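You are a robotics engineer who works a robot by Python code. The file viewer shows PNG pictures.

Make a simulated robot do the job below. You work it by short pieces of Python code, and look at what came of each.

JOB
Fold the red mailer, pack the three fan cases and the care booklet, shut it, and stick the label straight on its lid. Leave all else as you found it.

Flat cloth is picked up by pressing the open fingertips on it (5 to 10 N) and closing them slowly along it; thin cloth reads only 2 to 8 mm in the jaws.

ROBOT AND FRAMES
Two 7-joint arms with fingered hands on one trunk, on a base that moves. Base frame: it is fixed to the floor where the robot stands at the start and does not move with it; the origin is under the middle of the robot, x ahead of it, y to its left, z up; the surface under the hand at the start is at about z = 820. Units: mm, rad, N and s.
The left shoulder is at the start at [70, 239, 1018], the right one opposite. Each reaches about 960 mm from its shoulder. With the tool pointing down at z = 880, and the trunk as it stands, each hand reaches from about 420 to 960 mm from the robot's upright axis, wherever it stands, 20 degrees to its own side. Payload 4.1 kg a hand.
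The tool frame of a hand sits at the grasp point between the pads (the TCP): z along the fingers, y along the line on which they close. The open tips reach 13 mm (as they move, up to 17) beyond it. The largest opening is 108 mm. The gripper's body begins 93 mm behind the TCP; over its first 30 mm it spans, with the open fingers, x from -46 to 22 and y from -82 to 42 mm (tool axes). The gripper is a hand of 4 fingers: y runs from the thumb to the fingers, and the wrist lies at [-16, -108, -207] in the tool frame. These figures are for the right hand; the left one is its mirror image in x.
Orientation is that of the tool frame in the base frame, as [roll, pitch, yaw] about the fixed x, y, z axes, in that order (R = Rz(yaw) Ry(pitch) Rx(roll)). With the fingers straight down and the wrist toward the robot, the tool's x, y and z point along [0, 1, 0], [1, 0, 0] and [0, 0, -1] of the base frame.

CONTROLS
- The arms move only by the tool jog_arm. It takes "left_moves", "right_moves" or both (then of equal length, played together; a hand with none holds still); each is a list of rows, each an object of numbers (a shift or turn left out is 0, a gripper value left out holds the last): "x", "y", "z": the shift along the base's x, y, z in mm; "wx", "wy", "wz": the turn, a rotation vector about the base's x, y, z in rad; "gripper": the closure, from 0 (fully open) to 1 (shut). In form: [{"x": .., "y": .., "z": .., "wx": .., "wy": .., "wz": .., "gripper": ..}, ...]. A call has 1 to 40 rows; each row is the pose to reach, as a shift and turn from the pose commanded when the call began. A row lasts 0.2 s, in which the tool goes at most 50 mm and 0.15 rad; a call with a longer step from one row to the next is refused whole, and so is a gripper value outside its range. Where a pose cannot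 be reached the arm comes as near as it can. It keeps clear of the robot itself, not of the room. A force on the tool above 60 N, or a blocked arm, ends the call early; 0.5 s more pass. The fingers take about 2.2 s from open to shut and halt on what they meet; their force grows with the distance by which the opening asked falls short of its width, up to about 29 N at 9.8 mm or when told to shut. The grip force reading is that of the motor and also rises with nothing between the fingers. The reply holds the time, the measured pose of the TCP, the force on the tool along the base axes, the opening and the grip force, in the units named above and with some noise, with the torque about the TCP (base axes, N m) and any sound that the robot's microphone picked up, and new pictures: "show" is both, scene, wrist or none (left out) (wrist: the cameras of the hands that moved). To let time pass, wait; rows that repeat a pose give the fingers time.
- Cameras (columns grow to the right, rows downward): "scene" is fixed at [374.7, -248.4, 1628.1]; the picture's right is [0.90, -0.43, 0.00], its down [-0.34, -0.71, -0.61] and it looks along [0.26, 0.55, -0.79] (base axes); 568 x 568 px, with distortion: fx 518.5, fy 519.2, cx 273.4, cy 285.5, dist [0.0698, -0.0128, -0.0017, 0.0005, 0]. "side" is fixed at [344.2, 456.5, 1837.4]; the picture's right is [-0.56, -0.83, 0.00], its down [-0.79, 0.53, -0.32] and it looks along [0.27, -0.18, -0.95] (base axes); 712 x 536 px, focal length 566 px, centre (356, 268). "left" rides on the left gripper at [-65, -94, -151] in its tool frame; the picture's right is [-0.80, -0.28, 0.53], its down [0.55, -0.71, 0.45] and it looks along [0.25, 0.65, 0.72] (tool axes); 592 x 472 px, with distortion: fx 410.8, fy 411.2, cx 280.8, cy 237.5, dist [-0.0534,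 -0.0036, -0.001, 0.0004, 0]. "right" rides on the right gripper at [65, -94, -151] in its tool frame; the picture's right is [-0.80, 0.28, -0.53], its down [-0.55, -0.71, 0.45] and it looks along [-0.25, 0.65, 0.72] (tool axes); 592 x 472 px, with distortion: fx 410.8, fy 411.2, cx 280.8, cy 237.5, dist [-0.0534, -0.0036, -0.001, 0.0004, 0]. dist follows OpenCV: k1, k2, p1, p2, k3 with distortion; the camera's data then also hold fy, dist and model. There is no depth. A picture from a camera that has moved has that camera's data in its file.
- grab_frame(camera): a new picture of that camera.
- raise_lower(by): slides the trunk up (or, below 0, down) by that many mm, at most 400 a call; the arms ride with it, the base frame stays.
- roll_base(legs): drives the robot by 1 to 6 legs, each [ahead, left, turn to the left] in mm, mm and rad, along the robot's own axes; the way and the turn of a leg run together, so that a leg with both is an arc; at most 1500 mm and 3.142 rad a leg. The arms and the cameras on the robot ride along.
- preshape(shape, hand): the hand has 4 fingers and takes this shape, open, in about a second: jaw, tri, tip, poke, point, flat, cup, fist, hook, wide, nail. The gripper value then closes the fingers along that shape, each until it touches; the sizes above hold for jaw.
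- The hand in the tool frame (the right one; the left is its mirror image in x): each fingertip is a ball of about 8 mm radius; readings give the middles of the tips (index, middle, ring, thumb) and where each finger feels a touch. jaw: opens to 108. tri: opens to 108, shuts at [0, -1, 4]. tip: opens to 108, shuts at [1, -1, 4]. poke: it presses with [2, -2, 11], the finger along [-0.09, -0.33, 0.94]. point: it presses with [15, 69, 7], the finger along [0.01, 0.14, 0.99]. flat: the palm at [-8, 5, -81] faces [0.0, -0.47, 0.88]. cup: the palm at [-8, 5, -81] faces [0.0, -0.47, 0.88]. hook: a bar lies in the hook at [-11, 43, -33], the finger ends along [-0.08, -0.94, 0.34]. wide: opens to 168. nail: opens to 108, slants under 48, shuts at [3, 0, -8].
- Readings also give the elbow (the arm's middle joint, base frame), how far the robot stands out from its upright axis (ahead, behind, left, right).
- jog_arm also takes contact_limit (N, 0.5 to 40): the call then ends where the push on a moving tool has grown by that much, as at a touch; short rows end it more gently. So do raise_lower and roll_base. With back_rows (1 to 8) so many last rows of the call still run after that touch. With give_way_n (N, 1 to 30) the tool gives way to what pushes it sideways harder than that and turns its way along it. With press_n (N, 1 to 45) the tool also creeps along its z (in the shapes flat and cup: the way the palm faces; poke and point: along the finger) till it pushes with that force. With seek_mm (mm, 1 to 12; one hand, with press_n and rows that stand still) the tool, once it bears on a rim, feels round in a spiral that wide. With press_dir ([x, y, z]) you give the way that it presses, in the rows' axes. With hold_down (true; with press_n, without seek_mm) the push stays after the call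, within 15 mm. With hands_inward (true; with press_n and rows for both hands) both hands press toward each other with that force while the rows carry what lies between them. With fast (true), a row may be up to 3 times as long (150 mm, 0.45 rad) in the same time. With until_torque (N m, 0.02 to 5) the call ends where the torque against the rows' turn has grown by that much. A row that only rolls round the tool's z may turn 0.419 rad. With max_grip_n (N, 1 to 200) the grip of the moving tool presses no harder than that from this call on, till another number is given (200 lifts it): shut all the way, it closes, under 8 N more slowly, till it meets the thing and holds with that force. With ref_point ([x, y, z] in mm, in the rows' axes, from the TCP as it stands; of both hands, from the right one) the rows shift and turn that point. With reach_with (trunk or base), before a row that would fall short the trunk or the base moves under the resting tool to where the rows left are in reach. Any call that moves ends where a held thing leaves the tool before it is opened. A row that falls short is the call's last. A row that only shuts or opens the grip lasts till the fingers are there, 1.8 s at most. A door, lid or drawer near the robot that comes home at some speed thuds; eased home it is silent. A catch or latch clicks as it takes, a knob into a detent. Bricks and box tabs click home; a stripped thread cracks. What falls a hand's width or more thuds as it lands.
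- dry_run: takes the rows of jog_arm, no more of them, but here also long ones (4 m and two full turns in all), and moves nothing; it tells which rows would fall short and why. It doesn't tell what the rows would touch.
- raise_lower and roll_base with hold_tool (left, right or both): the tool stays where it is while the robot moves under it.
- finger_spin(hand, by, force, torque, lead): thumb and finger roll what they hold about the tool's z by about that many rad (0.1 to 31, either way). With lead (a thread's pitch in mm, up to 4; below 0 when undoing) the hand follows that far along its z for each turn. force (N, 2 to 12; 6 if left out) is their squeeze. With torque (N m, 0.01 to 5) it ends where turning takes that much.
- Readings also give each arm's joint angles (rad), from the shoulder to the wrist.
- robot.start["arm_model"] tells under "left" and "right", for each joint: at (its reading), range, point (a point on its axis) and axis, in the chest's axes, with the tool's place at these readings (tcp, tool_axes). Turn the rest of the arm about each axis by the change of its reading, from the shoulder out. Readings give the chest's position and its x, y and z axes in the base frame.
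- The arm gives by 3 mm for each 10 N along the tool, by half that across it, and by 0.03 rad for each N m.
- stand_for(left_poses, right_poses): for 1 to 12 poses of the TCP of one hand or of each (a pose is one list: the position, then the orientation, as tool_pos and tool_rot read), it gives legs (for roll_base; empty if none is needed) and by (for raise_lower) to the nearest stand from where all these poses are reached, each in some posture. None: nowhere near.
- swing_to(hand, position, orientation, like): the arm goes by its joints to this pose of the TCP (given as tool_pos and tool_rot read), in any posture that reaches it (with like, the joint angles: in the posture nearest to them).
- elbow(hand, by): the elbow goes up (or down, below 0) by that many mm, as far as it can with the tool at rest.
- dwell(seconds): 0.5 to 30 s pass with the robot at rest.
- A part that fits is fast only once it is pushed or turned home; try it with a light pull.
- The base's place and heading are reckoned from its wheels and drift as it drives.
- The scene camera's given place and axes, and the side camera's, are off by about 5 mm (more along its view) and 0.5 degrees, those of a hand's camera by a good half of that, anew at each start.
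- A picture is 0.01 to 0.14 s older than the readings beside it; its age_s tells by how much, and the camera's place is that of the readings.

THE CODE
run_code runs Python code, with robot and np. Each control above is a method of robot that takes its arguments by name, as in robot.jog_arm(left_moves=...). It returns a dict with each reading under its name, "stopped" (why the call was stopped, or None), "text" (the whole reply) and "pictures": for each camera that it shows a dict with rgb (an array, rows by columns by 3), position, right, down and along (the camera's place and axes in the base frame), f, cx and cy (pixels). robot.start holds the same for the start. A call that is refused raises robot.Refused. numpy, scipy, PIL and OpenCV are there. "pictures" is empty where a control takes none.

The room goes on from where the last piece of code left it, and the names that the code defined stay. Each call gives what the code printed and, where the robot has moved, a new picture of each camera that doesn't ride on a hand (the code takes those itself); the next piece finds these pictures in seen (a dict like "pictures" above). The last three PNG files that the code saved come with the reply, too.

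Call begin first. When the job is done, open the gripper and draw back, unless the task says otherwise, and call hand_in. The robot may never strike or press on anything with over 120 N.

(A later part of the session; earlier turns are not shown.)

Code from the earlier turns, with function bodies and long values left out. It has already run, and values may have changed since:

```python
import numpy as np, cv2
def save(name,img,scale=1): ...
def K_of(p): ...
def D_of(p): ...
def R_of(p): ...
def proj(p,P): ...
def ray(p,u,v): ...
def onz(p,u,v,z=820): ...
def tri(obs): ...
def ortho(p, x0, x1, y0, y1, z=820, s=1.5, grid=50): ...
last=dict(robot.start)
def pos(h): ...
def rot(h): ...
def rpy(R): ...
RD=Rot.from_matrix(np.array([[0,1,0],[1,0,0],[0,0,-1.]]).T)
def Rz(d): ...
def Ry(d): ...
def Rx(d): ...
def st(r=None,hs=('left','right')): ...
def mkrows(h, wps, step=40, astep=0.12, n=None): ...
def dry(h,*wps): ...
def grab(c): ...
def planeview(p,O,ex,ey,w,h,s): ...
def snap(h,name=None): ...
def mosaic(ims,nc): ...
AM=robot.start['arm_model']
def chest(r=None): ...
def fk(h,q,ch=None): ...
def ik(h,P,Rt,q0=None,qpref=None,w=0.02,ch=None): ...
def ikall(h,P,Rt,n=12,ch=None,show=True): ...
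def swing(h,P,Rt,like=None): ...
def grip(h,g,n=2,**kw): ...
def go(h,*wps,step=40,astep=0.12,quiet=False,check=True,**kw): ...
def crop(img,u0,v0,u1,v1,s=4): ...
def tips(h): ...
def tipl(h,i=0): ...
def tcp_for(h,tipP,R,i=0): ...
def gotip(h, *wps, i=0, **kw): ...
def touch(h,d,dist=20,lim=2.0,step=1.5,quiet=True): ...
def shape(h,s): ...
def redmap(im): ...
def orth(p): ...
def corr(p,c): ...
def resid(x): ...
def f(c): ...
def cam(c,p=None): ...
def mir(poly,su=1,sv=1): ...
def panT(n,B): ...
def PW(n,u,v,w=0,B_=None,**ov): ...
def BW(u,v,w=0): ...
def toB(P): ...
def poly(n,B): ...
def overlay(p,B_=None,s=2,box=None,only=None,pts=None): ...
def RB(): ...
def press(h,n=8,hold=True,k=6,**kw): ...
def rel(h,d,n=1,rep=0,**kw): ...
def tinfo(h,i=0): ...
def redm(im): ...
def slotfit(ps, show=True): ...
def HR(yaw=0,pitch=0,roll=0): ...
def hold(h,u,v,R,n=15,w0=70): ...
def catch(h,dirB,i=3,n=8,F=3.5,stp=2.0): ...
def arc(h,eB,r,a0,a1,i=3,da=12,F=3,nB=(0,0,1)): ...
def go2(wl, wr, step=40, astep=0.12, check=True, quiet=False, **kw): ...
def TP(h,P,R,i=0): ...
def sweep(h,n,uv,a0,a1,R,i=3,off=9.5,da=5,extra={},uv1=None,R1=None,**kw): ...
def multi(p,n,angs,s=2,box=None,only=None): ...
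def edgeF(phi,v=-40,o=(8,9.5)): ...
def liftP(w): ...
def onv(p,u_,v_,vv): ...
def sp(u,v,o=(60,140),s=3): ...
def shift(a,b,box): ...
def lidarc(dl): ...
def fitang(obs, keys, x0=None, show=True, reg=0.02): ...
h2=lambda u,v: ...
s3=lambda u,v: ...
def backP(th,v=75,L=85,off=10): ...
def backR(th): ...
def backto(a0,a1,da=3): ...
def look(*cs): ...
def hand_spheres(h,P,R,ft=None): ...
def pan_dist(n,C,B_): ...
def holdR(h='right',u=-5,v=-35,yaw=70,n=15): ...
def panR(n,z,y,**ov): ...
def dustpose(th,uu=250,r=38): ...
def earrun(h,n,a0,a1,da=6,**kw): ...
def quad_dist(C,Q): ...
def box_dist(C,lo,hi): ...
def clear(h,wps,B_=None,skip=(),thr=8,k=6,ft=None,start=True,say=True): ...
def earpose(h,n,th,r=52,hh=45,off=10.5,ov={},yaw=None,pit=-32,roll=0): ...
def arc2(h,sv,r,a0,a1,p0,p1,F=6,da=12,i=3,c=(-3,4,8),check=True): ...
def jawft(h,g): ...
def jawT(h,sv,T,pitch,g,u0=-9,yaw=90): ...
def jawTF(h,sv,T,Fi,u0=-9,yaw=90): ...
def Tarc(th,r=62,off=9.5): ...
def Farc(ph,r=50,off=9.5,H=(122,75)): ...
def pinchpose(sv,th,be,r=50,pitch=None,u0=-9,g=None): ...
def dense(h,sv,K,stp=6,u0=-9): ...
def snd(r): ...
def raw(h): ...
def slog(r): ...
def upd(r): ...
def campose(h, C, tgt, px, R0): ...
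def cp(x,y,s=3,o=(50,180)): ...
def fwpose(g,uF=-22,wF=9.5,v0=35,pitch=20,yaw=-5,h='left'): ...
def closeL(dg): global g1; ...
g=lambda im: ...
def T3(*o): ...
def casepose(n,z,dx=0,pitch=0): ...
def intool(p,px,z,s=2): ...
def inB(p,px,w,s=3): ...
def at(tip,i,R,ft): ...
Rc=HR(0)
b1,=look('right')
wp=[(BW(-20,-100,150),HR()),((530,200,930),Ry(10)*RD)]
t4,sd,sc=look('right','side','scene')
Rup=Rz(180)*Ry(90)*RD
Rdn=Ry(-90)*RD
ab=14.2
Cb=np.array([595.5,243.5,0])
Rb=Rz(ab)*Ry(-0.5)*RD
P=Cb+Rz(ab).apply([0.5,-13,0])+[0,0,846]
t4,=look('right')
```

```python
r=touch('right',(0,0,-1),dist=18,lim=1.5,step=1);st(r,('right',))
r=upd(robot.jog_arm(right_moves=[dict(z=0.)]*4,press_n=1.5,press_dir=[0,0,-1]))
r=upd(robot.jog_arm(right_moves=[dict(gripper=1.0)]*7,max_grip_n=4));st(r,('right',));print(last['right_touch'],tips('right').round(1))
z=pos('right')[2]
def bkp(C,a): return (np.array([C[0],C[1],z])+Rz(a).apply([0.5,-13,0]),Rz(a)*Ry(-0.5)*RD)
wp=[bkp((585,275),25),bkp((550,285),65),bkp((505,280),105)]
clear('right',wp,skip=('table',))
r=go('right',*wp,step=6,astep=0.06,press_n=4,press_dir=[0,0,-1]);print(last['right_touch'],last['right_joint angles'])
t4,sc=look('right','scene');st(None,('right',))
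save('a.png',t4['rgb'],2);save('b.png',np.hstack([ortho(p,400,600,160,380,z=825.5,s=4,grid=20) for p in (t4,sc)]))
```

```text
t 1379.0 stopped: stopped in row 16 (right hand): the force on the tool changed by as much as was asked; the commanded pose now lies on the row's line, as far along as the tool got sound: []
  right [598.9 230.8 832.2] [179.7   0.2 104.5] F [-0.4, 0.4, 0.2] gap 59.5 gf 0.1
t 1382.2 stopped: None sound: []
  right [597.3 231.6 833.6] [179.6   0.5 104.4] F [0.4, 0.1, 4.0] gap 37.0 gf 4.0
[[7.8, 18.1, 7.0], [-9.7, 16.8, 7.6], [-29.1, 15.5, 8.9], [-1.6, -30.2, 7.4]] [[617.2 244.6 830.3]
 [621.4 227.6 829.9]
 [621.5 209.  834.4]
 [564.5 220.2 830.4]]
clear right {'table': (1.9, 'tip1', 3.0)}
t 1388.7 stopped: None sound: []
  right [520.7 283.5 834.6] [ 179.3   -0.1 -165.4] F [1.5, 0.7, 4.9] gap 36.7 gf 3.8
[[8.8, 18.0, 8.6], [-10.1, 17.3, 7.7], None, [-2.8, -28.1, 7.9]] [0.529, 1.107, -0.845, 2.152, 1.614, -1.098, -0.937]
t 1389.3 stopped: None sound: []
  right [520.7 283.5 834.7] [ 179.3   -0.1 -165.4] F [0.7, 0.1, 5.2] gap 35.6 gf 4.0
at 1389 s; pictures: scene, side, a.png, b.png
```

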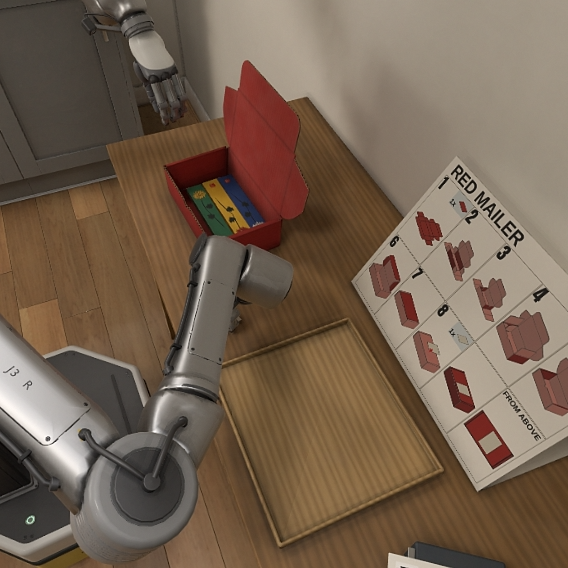

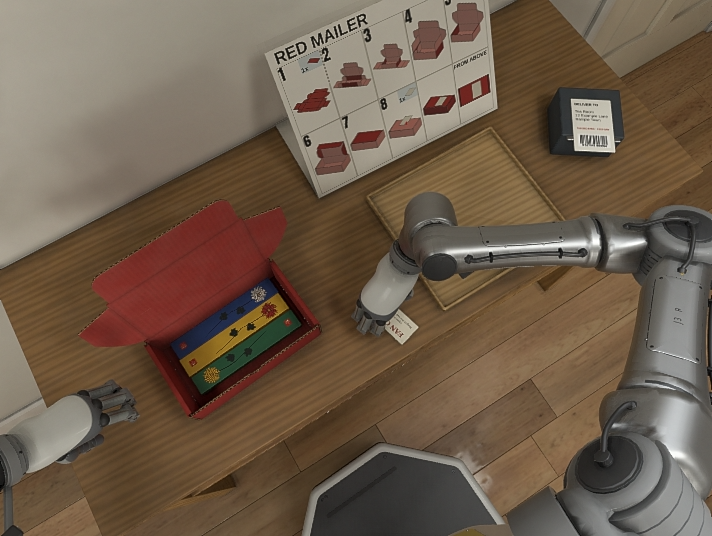

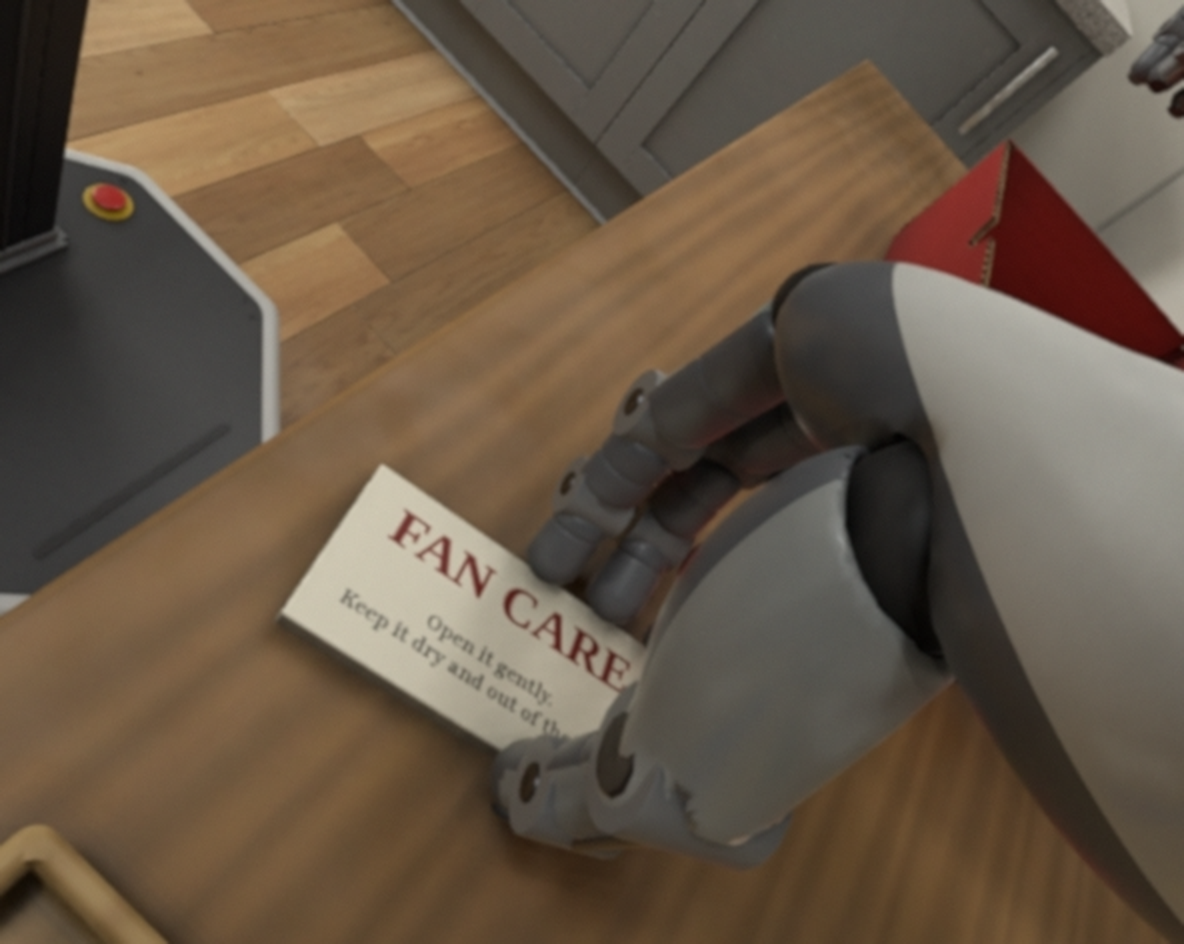

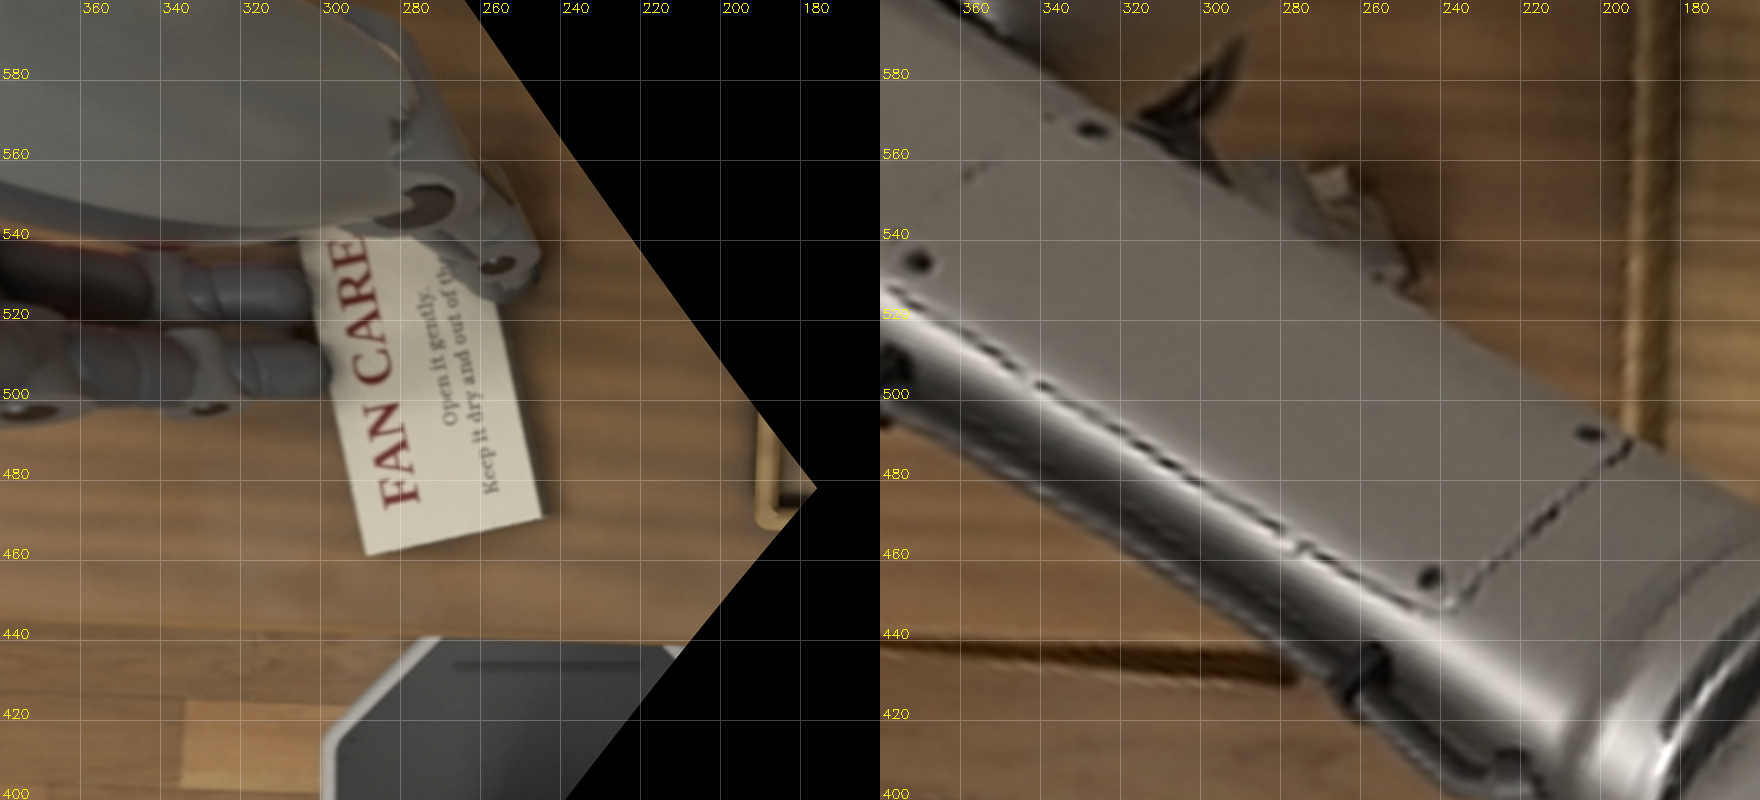

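```python
r=go('right',(pos('right')+[-57,-2,0],rot('right')),step=4,press_n=4,press_dir=[0,0,-1]);print(last['right_touch'])
t4,=look('right');st(None,('right',))
save('b.png',ortho(t4,380,560,160,380,z=825.5,s=4,grid=20))
```

```text
t 1392.8 stopped: None sound: []
  right [463.4 281.9 835.8] [ 179.5    0.  -165.3] F [2.2, 0.6, 6.3] gap 33.0 gf 4.3
[[7.6, 17.4, 10.5], [-11.0, 16.7, 10.1], None, [-3.2, -26.5, 10.2]]
t 1393.4 stopped: None sound: []
  right [463.4 281.8 835.8] [ 179.5    0.  -165.3] F [2.1, 1.2, 7.0] gap 32.7 gf 3.7
at 1393 s; pictures: scene, side, b.png
```

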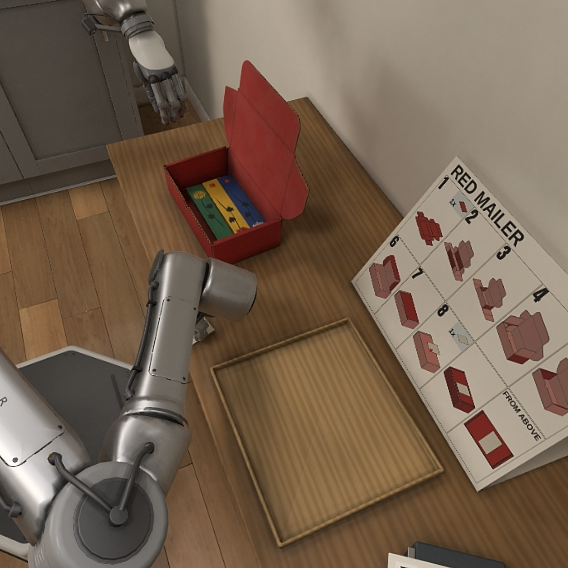

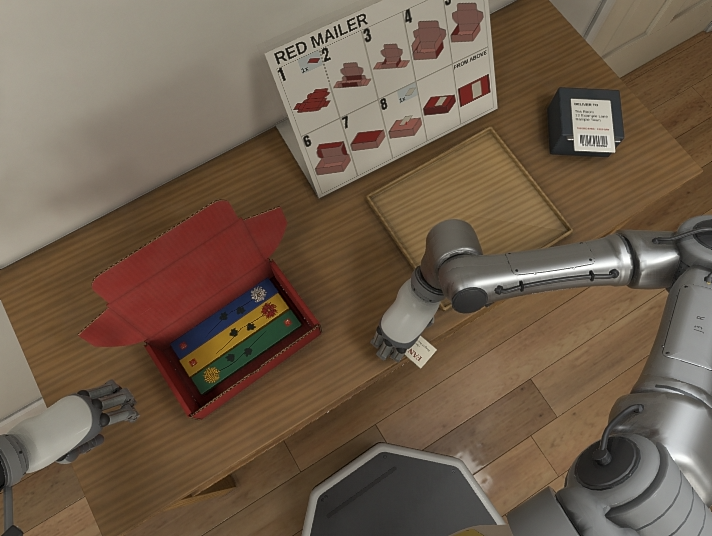

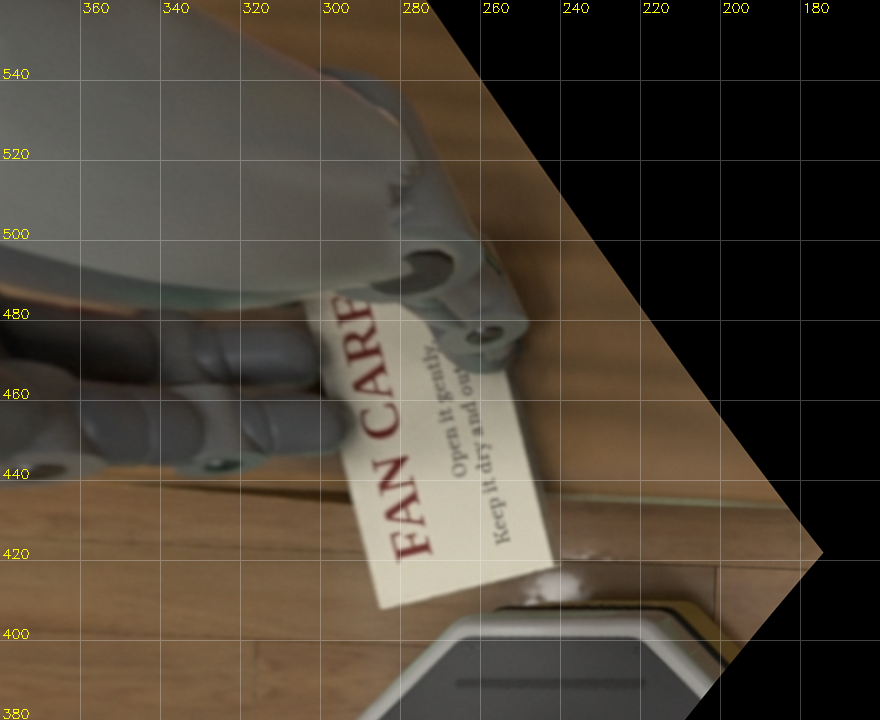

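```python
r=rel('right',(-6,0,-0.3),3,1);print(last['right_touch'])
r=grip('right',0.45,3,max_grip_n=200);st(r,('right',))
r=rel('right',(0,0,50),5,1)
t4,sd=look('right','side');st(None,('right',))
save('b.png',np.hstack([ortho(p,380,560,180,360,z=825.5,s=4,grid=20) for p in (t4,sd)]))
def U(yaw,down,roll=0): return Rz(180+yaw)*Ry(90-down)*Rx(roll)*RD
print(last['right_joint angles'])
for P,R in[((425,267,823),U(15,0)),((380,255,823),U(15,0)),((430,270,950),U(40,0)),(BW(0,-150,130),U(92,20)),(BW(0,-20,60),U(92,35))]:
    print(np.round(P));ikall('right',np.array(P,float),R,n=10)
```

```text
[[9.9, 17.3, 10.9], [-10.7, 17.8, 9.8], None, [-3.4, -27.2, 10.3]]
t 1396.2 stopped: None sound: []
  right [457.  281.7 836.2] [ 179.5    0.  -165.3] F [0.6, 0.5, 0.7] gap 58.9 gf 0.0
t 1398.2 stopped: None sound: []
  right [456.5 282.  882.6] [ 179.3   -0.2 -165. ] F [0.1, -0.2, -0.4] gap 58.9 gf 0.1
[0.466, 1.255, -0.785, 2.405, 1.62, -1.058, -0.812]
[425 267 823]
right [-0.78  0.11  0.05  2.24 -2.38  0.71 -0.74] elbow [-112.  245.  951.] wrist [221. 229. 931.]
right [-0.12  1.09 -1.29  2.25 -0.91 -0.95 -1.49] elbow [ 115.  -67. 1041.] wrist [221. 229. 931.]
right [-0.31  1.03 -0.71  2.46  2.81  0.85  1.06] elbow [  69.  -56. 1035.] wrist [220. 229. 928.]
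[380 255 823]
right [-0.91  0.17  0.03  2.24 -2.23  0.6  -0.86] elbow [-152.  235.  989.] wrist [176. 217. 931.]
right [-0.08  1.18 -1.48  2.25 -1.07 -1.03 -1.32] elbow [ 124.  -82. 1066.] wrist [176. 217. 931.]
right [-0.43  1.06 -1.05  2.24 -1.03 -0.79 -1.55] elbow [  25.  -54. 1051.] wrist [176. 217. 931.]
[430 270 950]
right [-0.6   0.63  0.18  2.44 -1.99  0.98 -0.58] elbow [-45.  44. 983.] wrist [ 261.  150. 1058.]
right [ 0.99  1.56 -2.32  2.46 -1.15 -0.72 -1.07] elbow [ 266. -109. 1267.] wrist [ 261.  149. 1058.]
[632. 375. 951.]
right [ 0.96  1.1  -1.18  1.68 -1.27  0.99 -1.04] elbow [ 404.  -29. 1177.] wrist [ 621.  218. 1124.]
right [ 0.94  1.13 -1.11  2.08  1.64 -0.98  2.55] elbow [ 396.  -37. 1183.] wrist [ 621.  217. 1124.]
right [ 0.74  1.02 -0.81  2.08  1.54 -1.2   2.56] elbow [ 379.  -27. 1116.] wrist [ 621.  217. 1124.]
right [ 0.71  0.95 -0.75  1.66 -1.51  1.27 -0.99] elbow [ 384.  -13. 1095.] wrist [ 621.  218. 1124.]
right [ 1.91 -0.26  2.51  1.66 -1.36 -1.57  0.47] elbow [ 492.  469. 1299.] wrist [ 621.  217. 1124.]
right [ 0.83  1.04 -0.97  1.67 -1.38  1.11 -1.01] elbow [ 394.  -25. 1139.] wrist [ 621.  218. 1124.]
[625. 505. 881.]
right [ 1.22  0.74 -1.45  1.6  -1.59  1.   -0.56] elbow [ 504.   97. 1179.] wrist [ 613.  397. 1089.]
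right [ 2.01  0.34 -2.46  1.93  2.42 -0.05  2.5 ] elbow [ 523.  311. 1407.] wrist [ 613.  397. 1089.]
right [ 0.77  0.57 -0.93  1.98  1.09 -1.53  2.84] elbow [ 436.  109. 1027.] wrist [ 613.  397. 1089.]
at 1398 s; pictures: scene, side, b.png
```

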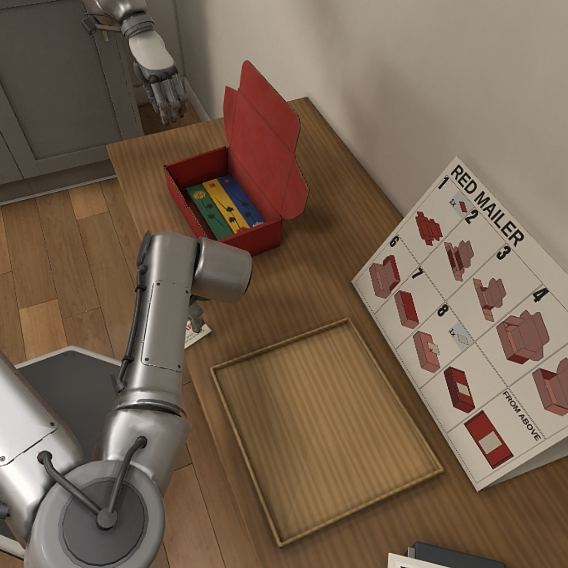

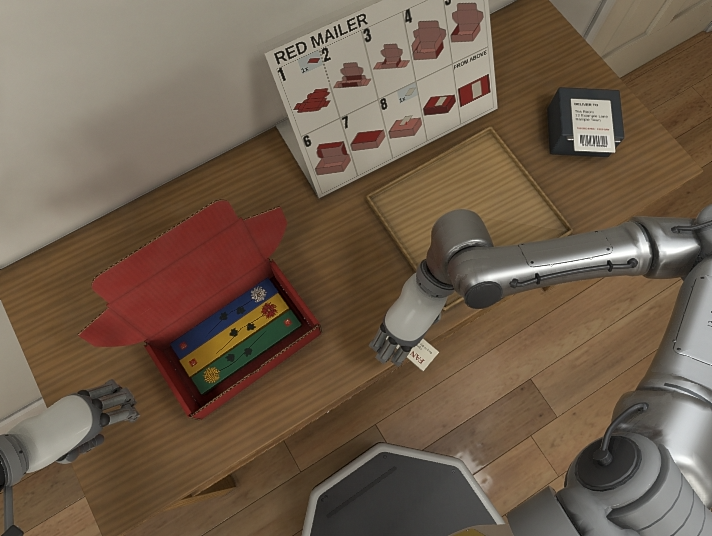

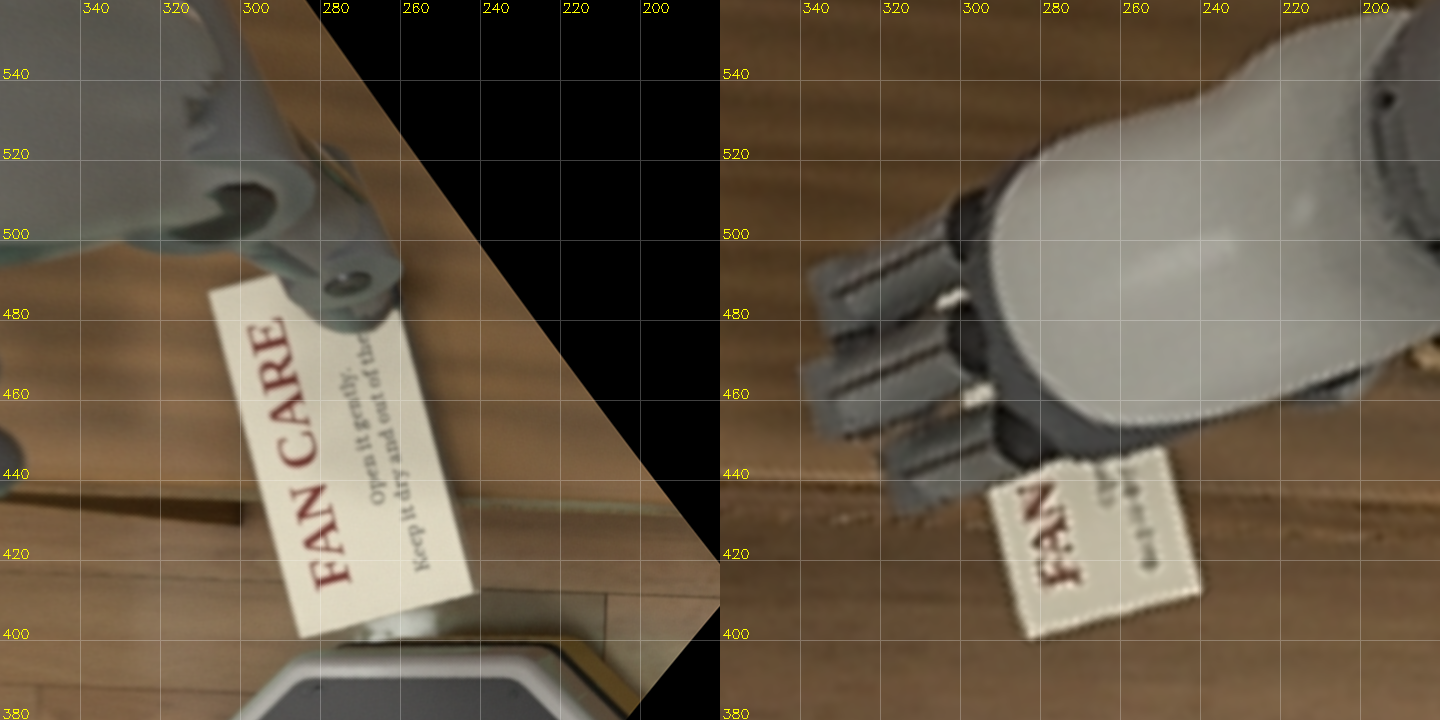

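```python
print(np.round(AM['right']['range'],2))
go('right',((430,180,1000),Rz(60)*RD))
for P,R in[((420,150,980),U(50,10)),((360,250,860),U(25,0)),((370,254,823),U(15,0))]:
    print(np.round(P));ikall('right',np.array(P,float),R,n=16)
```

```text
[[-1.15  2.97]
 [-0.4   2.57]
 [-2.57  2.57]
 [ 0.03  2.51]
 [-2.86  2.86]
 [-2.01  2.01]
 [-3.    3.  ]]
Traceback (most recent call last):
  File "code194", line 2, in <module>
    go('right',((430,180,1000),Rz(60)*RD))
    ~~^^^^^^^^^^^^^^^^^^^^^^^^^^^^^^^^^^^^
  File "code15", line 8, in go
    raise RuntimeError(d['text'])
RuntimeError: right hand would fall short: row 3, 4, 5, 6, 7 (row 3: joint 4 at its end (1 is at the shoulder); short by 7.0 mm and 0.035 rad; another posture of the arm reaches the last pose; with reach_with the robot looks for a place from which the rows are in reach)
right fingertips at the last pose, as now bent (base frame): [[440.0, 216.0, 996.0], [457.0, 207.0, 996.0], [472.0, 199.0, 1000.0], [414.0, 145.0, 997.0]]
at 1398 s; pictures: scene, side
```

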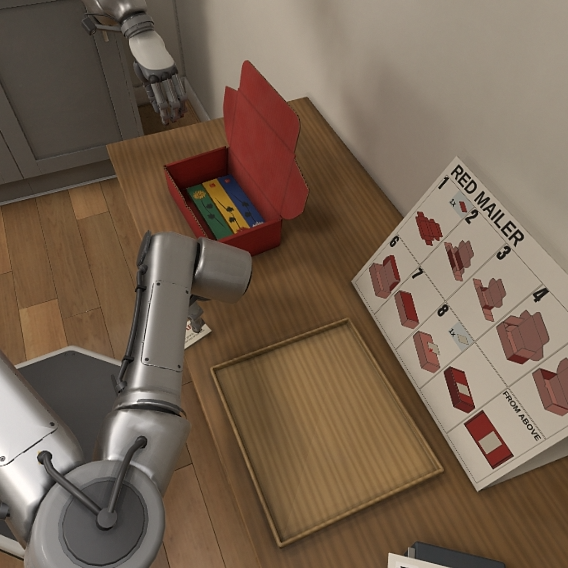

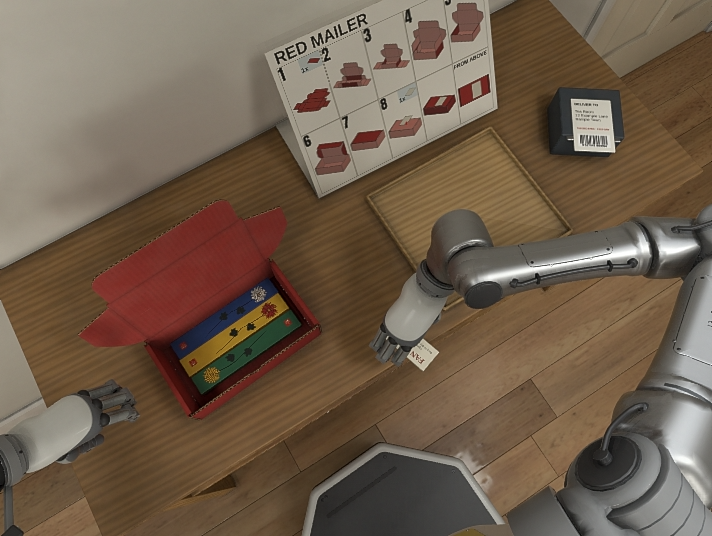

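```python
r=upd(robot.raise_lower(by=100));print(r['text'][:400]);print(last['chest position']);st()
for P,R in[((450,150,980),U(50,10)),((360,250,860),U(25,0)),((370,254,823),U(15,0)),(BW(0,-150,130),U(92,20)),(BW(0,-20,60),U(92,35))]:
    print(np.round(P));ikall('right',np.array(P,float),R,n=16)
```

```text
clock: 1400.0
left_tool_pos: [587.2, 741.6, 1056.2]
left_tool_rot: [3.001, -0.003, 0.162]
left_wrist_force: [-0.5, -0.8, -0.9]
left_torque: [0.03, 0.01, 0.0]
left_finger_gap: 43.2
left_finger_force: 0.0
left_shape: jaw
left_fingertips: [[-9.1, 28.2, 4.0], [8.9, 29.4, 4.4], [28.0, 30.6, -0.3], [2.1, -29.7, 3.0]]
left_joint angles: [1.546, 1.419, -2.168, 1.953, -0.237, 0.452, 1.325]
left_elbow: [362
[81.5, 500.5, 1340.2]
t 1400.0 stopped: None sound: []
  left [ 587.2  741.6 1056.2] [171.9  -0.2   9.3] F [-0.5, -0.8, -0.9] gap 43.2 gf 0.0
  right [457.6 282.  981. ] [ 179.3   -0.2 -165. ] F [0.6, 0.0, 0.0] gap 58.9 gf 0.0
[450 150 980]
right [-0.59  1.04  0.1   2.03 -1.53  0.82 -1.03] elbow [   2.  -61. 1180.] wrist [ 319.   19. 1122.]
right [ 1.16  1.73 -2.15  2.12 -2.4  -0.17  0.33] elbow [ 231. -110. 1418.] wrist [ 319.   19. 1122.]
right [ 1.11  1.77 -2.05  2.38  2.56  0.12  1.65] elbow [ 218. -112. 1421.] wrist [ 319.   19. 1122.]
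right [ 1.41  0.33  2.52  2.06 -1.12 -1.85 -0.04] elbow [ 541.  208. 1282.] wrist [ 319.   19. 1122.]
right [-0.54  1.52 -0.38  2.07 -0.96  0.25 -1.39] elbow [  85. -120. 1315.] wrist [ 319.   19. 1122.]
right [-0.47  1.6  -0.56  2.14 -0.52  0.1  -1.82] elbow [ 105. -123. 1338.] wrist [ 319.   19. 1122.]
right [-0.47  0.56  0.42  2.04 -1.78  1.38 -1.08] elbow [  -3.   54. 1050.] wrist [ 319.   19. 1122.]
[360 250 860]
right [-0.87  0.35 -0.09  1.98 -1.81  0.44 -1.29] elbow [-142.  166. 1093.] wrist [166. 177. 968.]
right [ 0.    1.2  -1.57  2.02 -1.29 -0.85 -1.08] elbow [ 145.  -86. 1170.] wrist [166. 177. 968.]
right [-0.06  1.22 -1.31  2.37  2.3   0.83  1.56] elbow [ 138.  -90. 1180.] wrist [166. 177. 968.]
right [-0.19  1.17 -1.32  2.01 -1.31 -0.71 -1.14] elbow [  99.  -81. 1166.] wrist [166. 177. 968.]
right [-0.81  0.6  -0.25  1.99 -1.91  0.21 -1.  ] elbow [-116.   79. 1115.] wrist [166. 177. 968.]
right [-0.55  1.   -0.83  2.   -1.33 -0.39 -1.33] elbow [  -9.  -39. 1150.] wrist [166. 177. 968.]
right [-0.88  0.06  0.13  1.99 -1.86  0.74 -1.46] elbow [-137.  269. 1071.] wrist [166. 177. 968.]
right [-0.32  1.17 -0.96  2.35  2.42  0.65  1.36] elbow [  72.  -80. 1173.] wrist [166. 177. 968.]
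[370 254 823]
right [-0.83  0.32 -0.18  1.9  -1.98  0.23 -1.09] elbow [-130.  177. 1077.] wrist [166. 216. 931.]
right [-0.12  1.03 -1.43  1.92 -1.2  -0.91 -1.13] elbow [ 111.  -53. 1118.] wrist [166. 216. 931.]
right [-0.19  1.05 -1.14  2.26  2.33  0.88  1.51] elbow [  98.  -57. 1126.] wrist [166. 216. 931.]
right [-0.59  0.78 -0.77  1.9  -1.28 -0.44 -1.43] elbow [ -42.   21. 1101.] wrist [166. 216. 931.]
right [-0.38  0.98 -0.89  2.24  2.41  0.72  1.34] elbow [  40.  -39. 1121.] wrist [166. 216. 931.]
[632. 375. 951.]
right [ 0.8   0.98 -1.16  1.54 -1.36  0.93 -1.16] elbow [ 397.  -12. 1210.] wrist [ 621.  218. 1124.]
right [ 1.3   1.05 -1.82  1.95  1.76 -0.46  2.42] elbow [ 455.    9. 1341.] wrist [ 621.  217. 1124.]
right [ 0.4   0.62 -0.46  1.93  1.21 -1.52  2.33] elbow [ 323.   59. 1060.] wrist [ 621.  217. 1124.]
right [ 0.65  0.9  -0.88  1.53 -1.53  1.11 -1.13] elbow [ 374.   -1. 1161.] wrist [ 621.  218. 1124.]
right [ 1.69 -0.29  2.46  1.54 -1.22 -1.5   0.45] elbow [ 500.  456. 1321.] wrist [ 621.  217. 1124.]
right [ 1.48  0.96 -2.31  1.71 -0.17  0.32 -1.94] elbow [ 481.   41. 1374.] wrist [ 621.  217. 1124.]
right [ 0.52  0.77 -0.61  1.53 -1.7   1.3  -1.14] elbow [ 352.   22. 1112.] wrist [ 621.  218. 1124.]
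right [ 0.61  0.91 -0.86  1.95  1.41 -1.13  2.43] elbow [ 362.   -7. 1157.] wrist [ 621.  217. 1124.]
[625. 505. 881.]
right [ 1.06  0.64 -1.46  1.44 -1.69  0.92 -0.65] elbow [ 491.  113. 1210.] wrist [ 613.  397. 1089.]
right [ 0.77  0.58 -1.16  1.83  1.03 -1.25  2.8 ] elbow [ 433.  107. 1121.] wrist [ 613.  397. 1089.]
right [ 0.55  0.4  -0.84  1.8   0.86 -1.53  2.61] elbow [ 377.  152. 1046.] wrist [ 613.  397. 1089.]
right [ 0.78  0.56 -1.    1.45 -1.97  1.24 -0.74] elbow [ 440.  115. 1124.] wrist [ 613.  397. 1089.]
right [ 0.38  0.08 -0.49  1.74  0.53 -1.81  2.29] elbow [317. 256. 993.] wrist [ 613.  397. 1089.]
right [ 0.92  0.62 -1.23  1.44 -1.83  1.08 -0.69] elbow [ 467.  109. 1168.] wrist [ 613.  397. 1089.]
right [ 1.66  0.44 -2.46  1.81  0.92 -0.11 -2.57] elbow [ 551.  234. 1383.] wrist [ 613.  397. 1089.]
at 1400 s; pictures: scene, side
```

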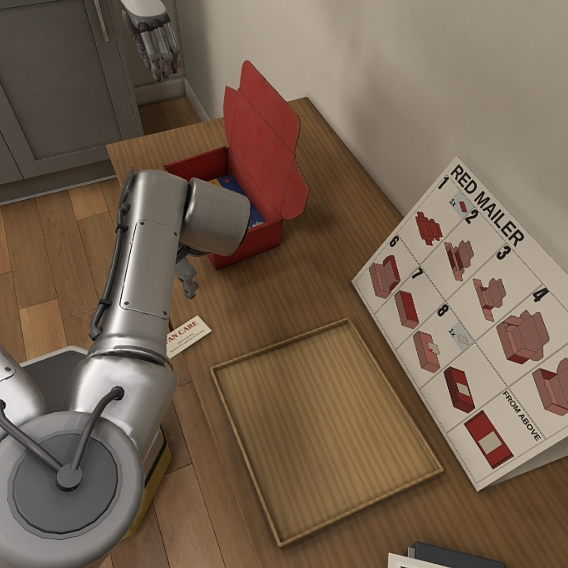

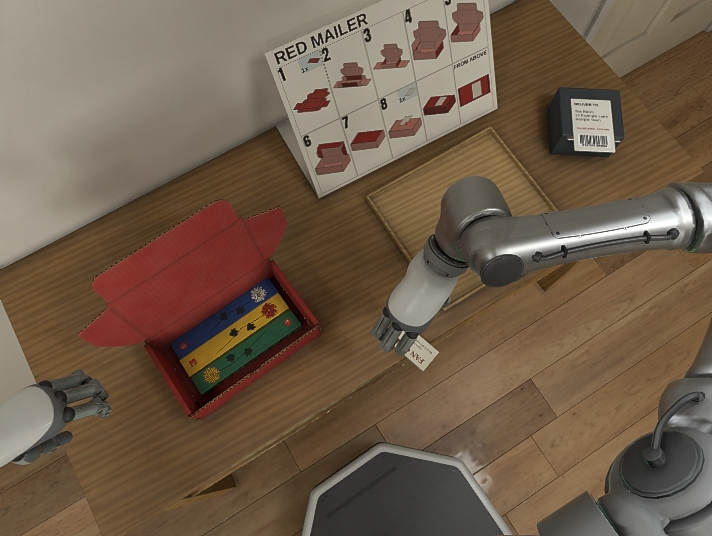

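```python
go('right',((470,110,1020),Rz(80)*RD))
swing('right',(450,110,1000),U(50,10),like=[-0.5,1.3,-0.2,2.0,-1.3,0.55,-1.15])
shape('right','tri');print(last['right_fingertips'])
ax=np.array([np.cos(np.radians(14.8)),np.sin(np.radians(14.8)),0]);E0=np.array([406,263.3,823.])
dry('right',((350,200,900),U(25,0)),(E0-ax*50,U(14.8,0)),(E0+ax*12,U(14.8,0)),(E0+ax*12+[0,0,100],U(25,0)),((520,260,960),U(60,10)),(BW(0,-150,130),U(92,20)),(BW(0,-20,110),U(92,30)),(BW(0,-20,60),U(92,35)))
```

```text
t 1402.1 stopped: None sound: []
  right [ 468.1  109.7 1020.9] [-179.7   -0.1  169.9] F [-0.2, 0.0, -0.1] gap 58.9 gf 0.1
t 1406.9 stopped: None sound: []
  right [449.8 109.9 999.3] [-100.2    0.2  -39.9] F [-0.2, -0.5, -0.4] gap 59.2 gf 0.1
[-0.703, 1.312, 0.014, 1.976, -1.145, 0.586, -1.288]
[[9.1, 60.0, 3.8], [-9.4, 60.5, 4.0], [-26.8, -8.6, -60.0], [-6.6, -61.8, 2.0]]
every row is in reach
right fingertips at the last pose, as now bent (base frame): [[636.0, 474.0, 830.0], [617.0, 473.0, 829.0], [600.0, 460.0, 923.0], [617.0, 541.0, 931.0]]
at 1409 s; pictures: scene, side
```

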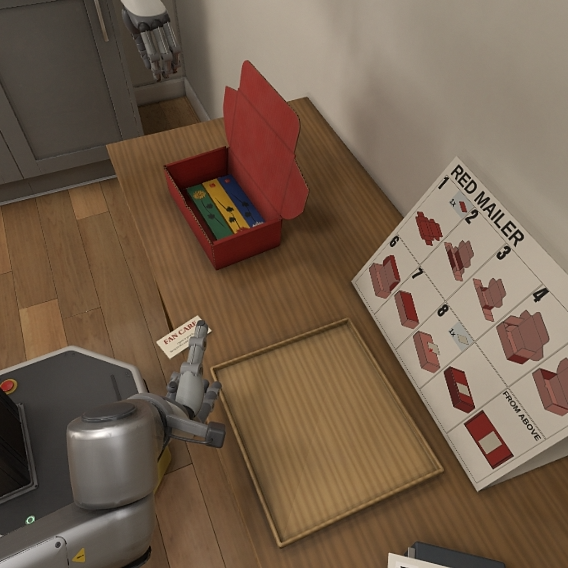

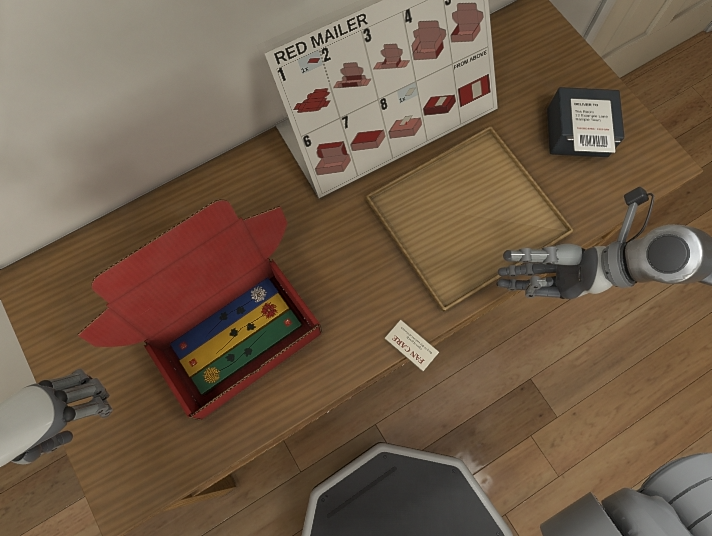

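```python
Ub=U(14.8,0)
wp=[((350,200,920),U(25,0),0.7),(E0-ax*40+[0,0,2],Ub,0.7),(E0-ax*25+[0,0,2],Ub,0.7)]
clear('right',wp)
go('right',*wp,wp[-1],step=25)
t4,sd,sc=look('right','side','scene');print(last['right_fingertips'],tips('right').round(1),last['right_joint angles'])
save('a.png',t4['rgb'],2);save('b.png',np.hstack([ortho(p,340,520,180,360,z=825.5,s=3.5,grid=20) for p in (t4,sd,sc)]))
```

```text
clear right {}
t 1412.4 stopped: None sound: []
  right [382.2 258.  826.4] [-89.8  -0.1 -75.2] F [0.9, -0.3, -0.6] gap 32.2 gf 0.1
[[8.9, 24.1, 5.6], [-9.5, 23.5, 4.2], [-27.7, -6.9, -59.9], [-1.8, -23.7, 3.1]] [[390.1 250.8 802.3]
 [384.  268.3 802.9]
 [317.3 269.4 833.1]
 [384.8 260.5 850.1]] [-0.574, 0.764, -0.763, 1.899, -1.237, -0.433, -1.473]
at 1413 s; pictures: scene, side, a.png, b.png
```

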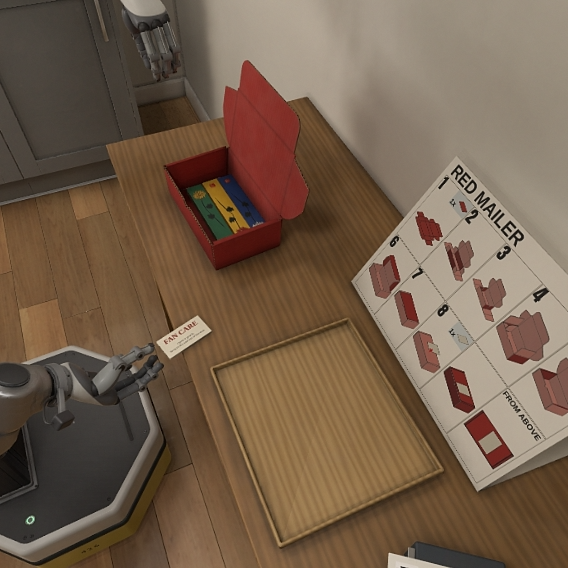

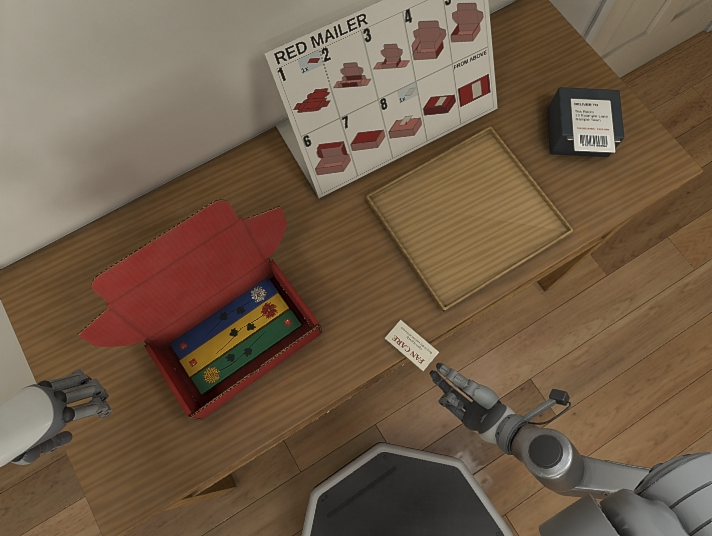

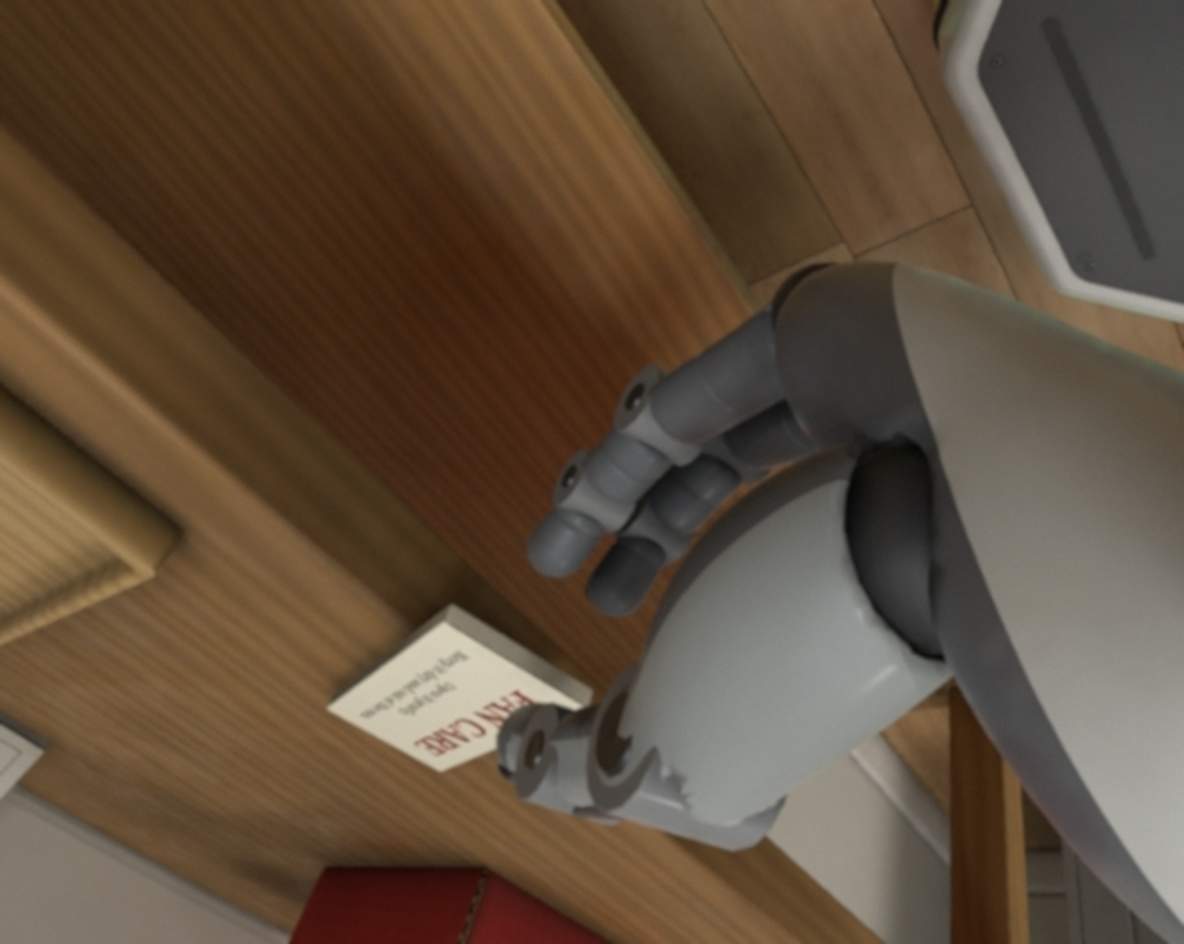

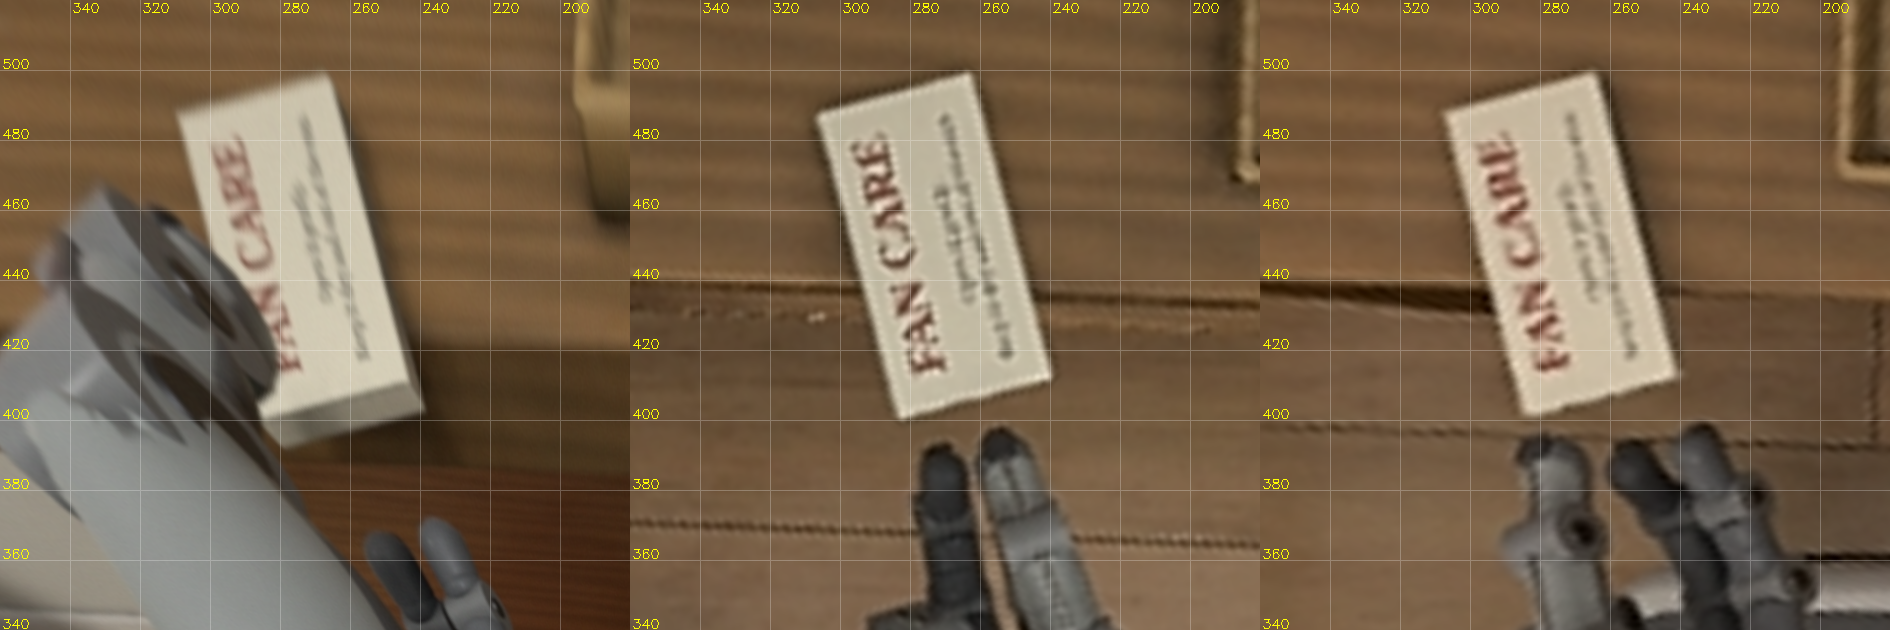

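```python
r=go('right',(E0+ax*12+[0,1,1],Ub),(E0+ax*12+[0,1,1],Ub),step=4,contact_limit=2)
r=grip('right',0.84,2);print(tips('right').round(1))
r=grip('right',1.0,5,max_grip_n=15);st(r,('right',));print(last['right_touch'],tips('right').round(1))
t4,=look('right');save('a.png',t4['rgb'],2)
r=rel('right',(15,4,20),5,2);st(r,('right',));print(last['right_touch'])
upd(robot.dwell(seconds=1.5));t5,=look('right');st(None,('right',));print(last['right_touch']);save('b.png',t5['rgb'],2)
```

```text
t 1415.4 stopped: None sound: []
  right [418.2 266.2 823.6] [-89.8  -0.1 -75.6] F [0.1, -0.6, 0.3] gap 32.2 gf 0.0
[[423.9 258.2 808.9]
 [418.8 276.2 807.7]
 [353.6 278.1 831.4]
 [421.4 266.  840.9]]
t 1418.9 stopped: None sound: []
  right [418.1 266.2 823.6] [-90.   -0.1 -75.6] F [-0.2, 0.5, 0.6] gap 2.4 gf 15.4
[[9.8, 3.4, 4.3], [-10.1, 2.0, 3.5], None, [0.9, -3.7, 3.1]] [[424.6 258.7 814.5]
 [419.7 276.3 816.3]
 [344.7 274.9 829.2]
 [421.4 266.2 832.7]]
t 1421.4 stopped: None sound: []
  right [432.5 270.1 842.6] [-89.8  -0.1 -75.7] F [-1.0, 0.1, -0.4] gap 2.5 gf 15.3
[[8.3, 3.1, 3.9], [-9.4, 2.0, 4.1], None, [1.0, -3.0, 3.0]]
t 1423.5 stopped: None sound: []
  right [432.5 270.1 842.6] [-89.8  -0.1 -75.7] F [-0.4, 0.1, -0.7] gap 2.5 gf 14.9
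[[9.9, 2.5, 3.6], [-8.8, 2.2, 4.3], None, [0.7, -3.3, 3.2]]
at 1424 s; pictures: scene, side, a.png, b.png
```

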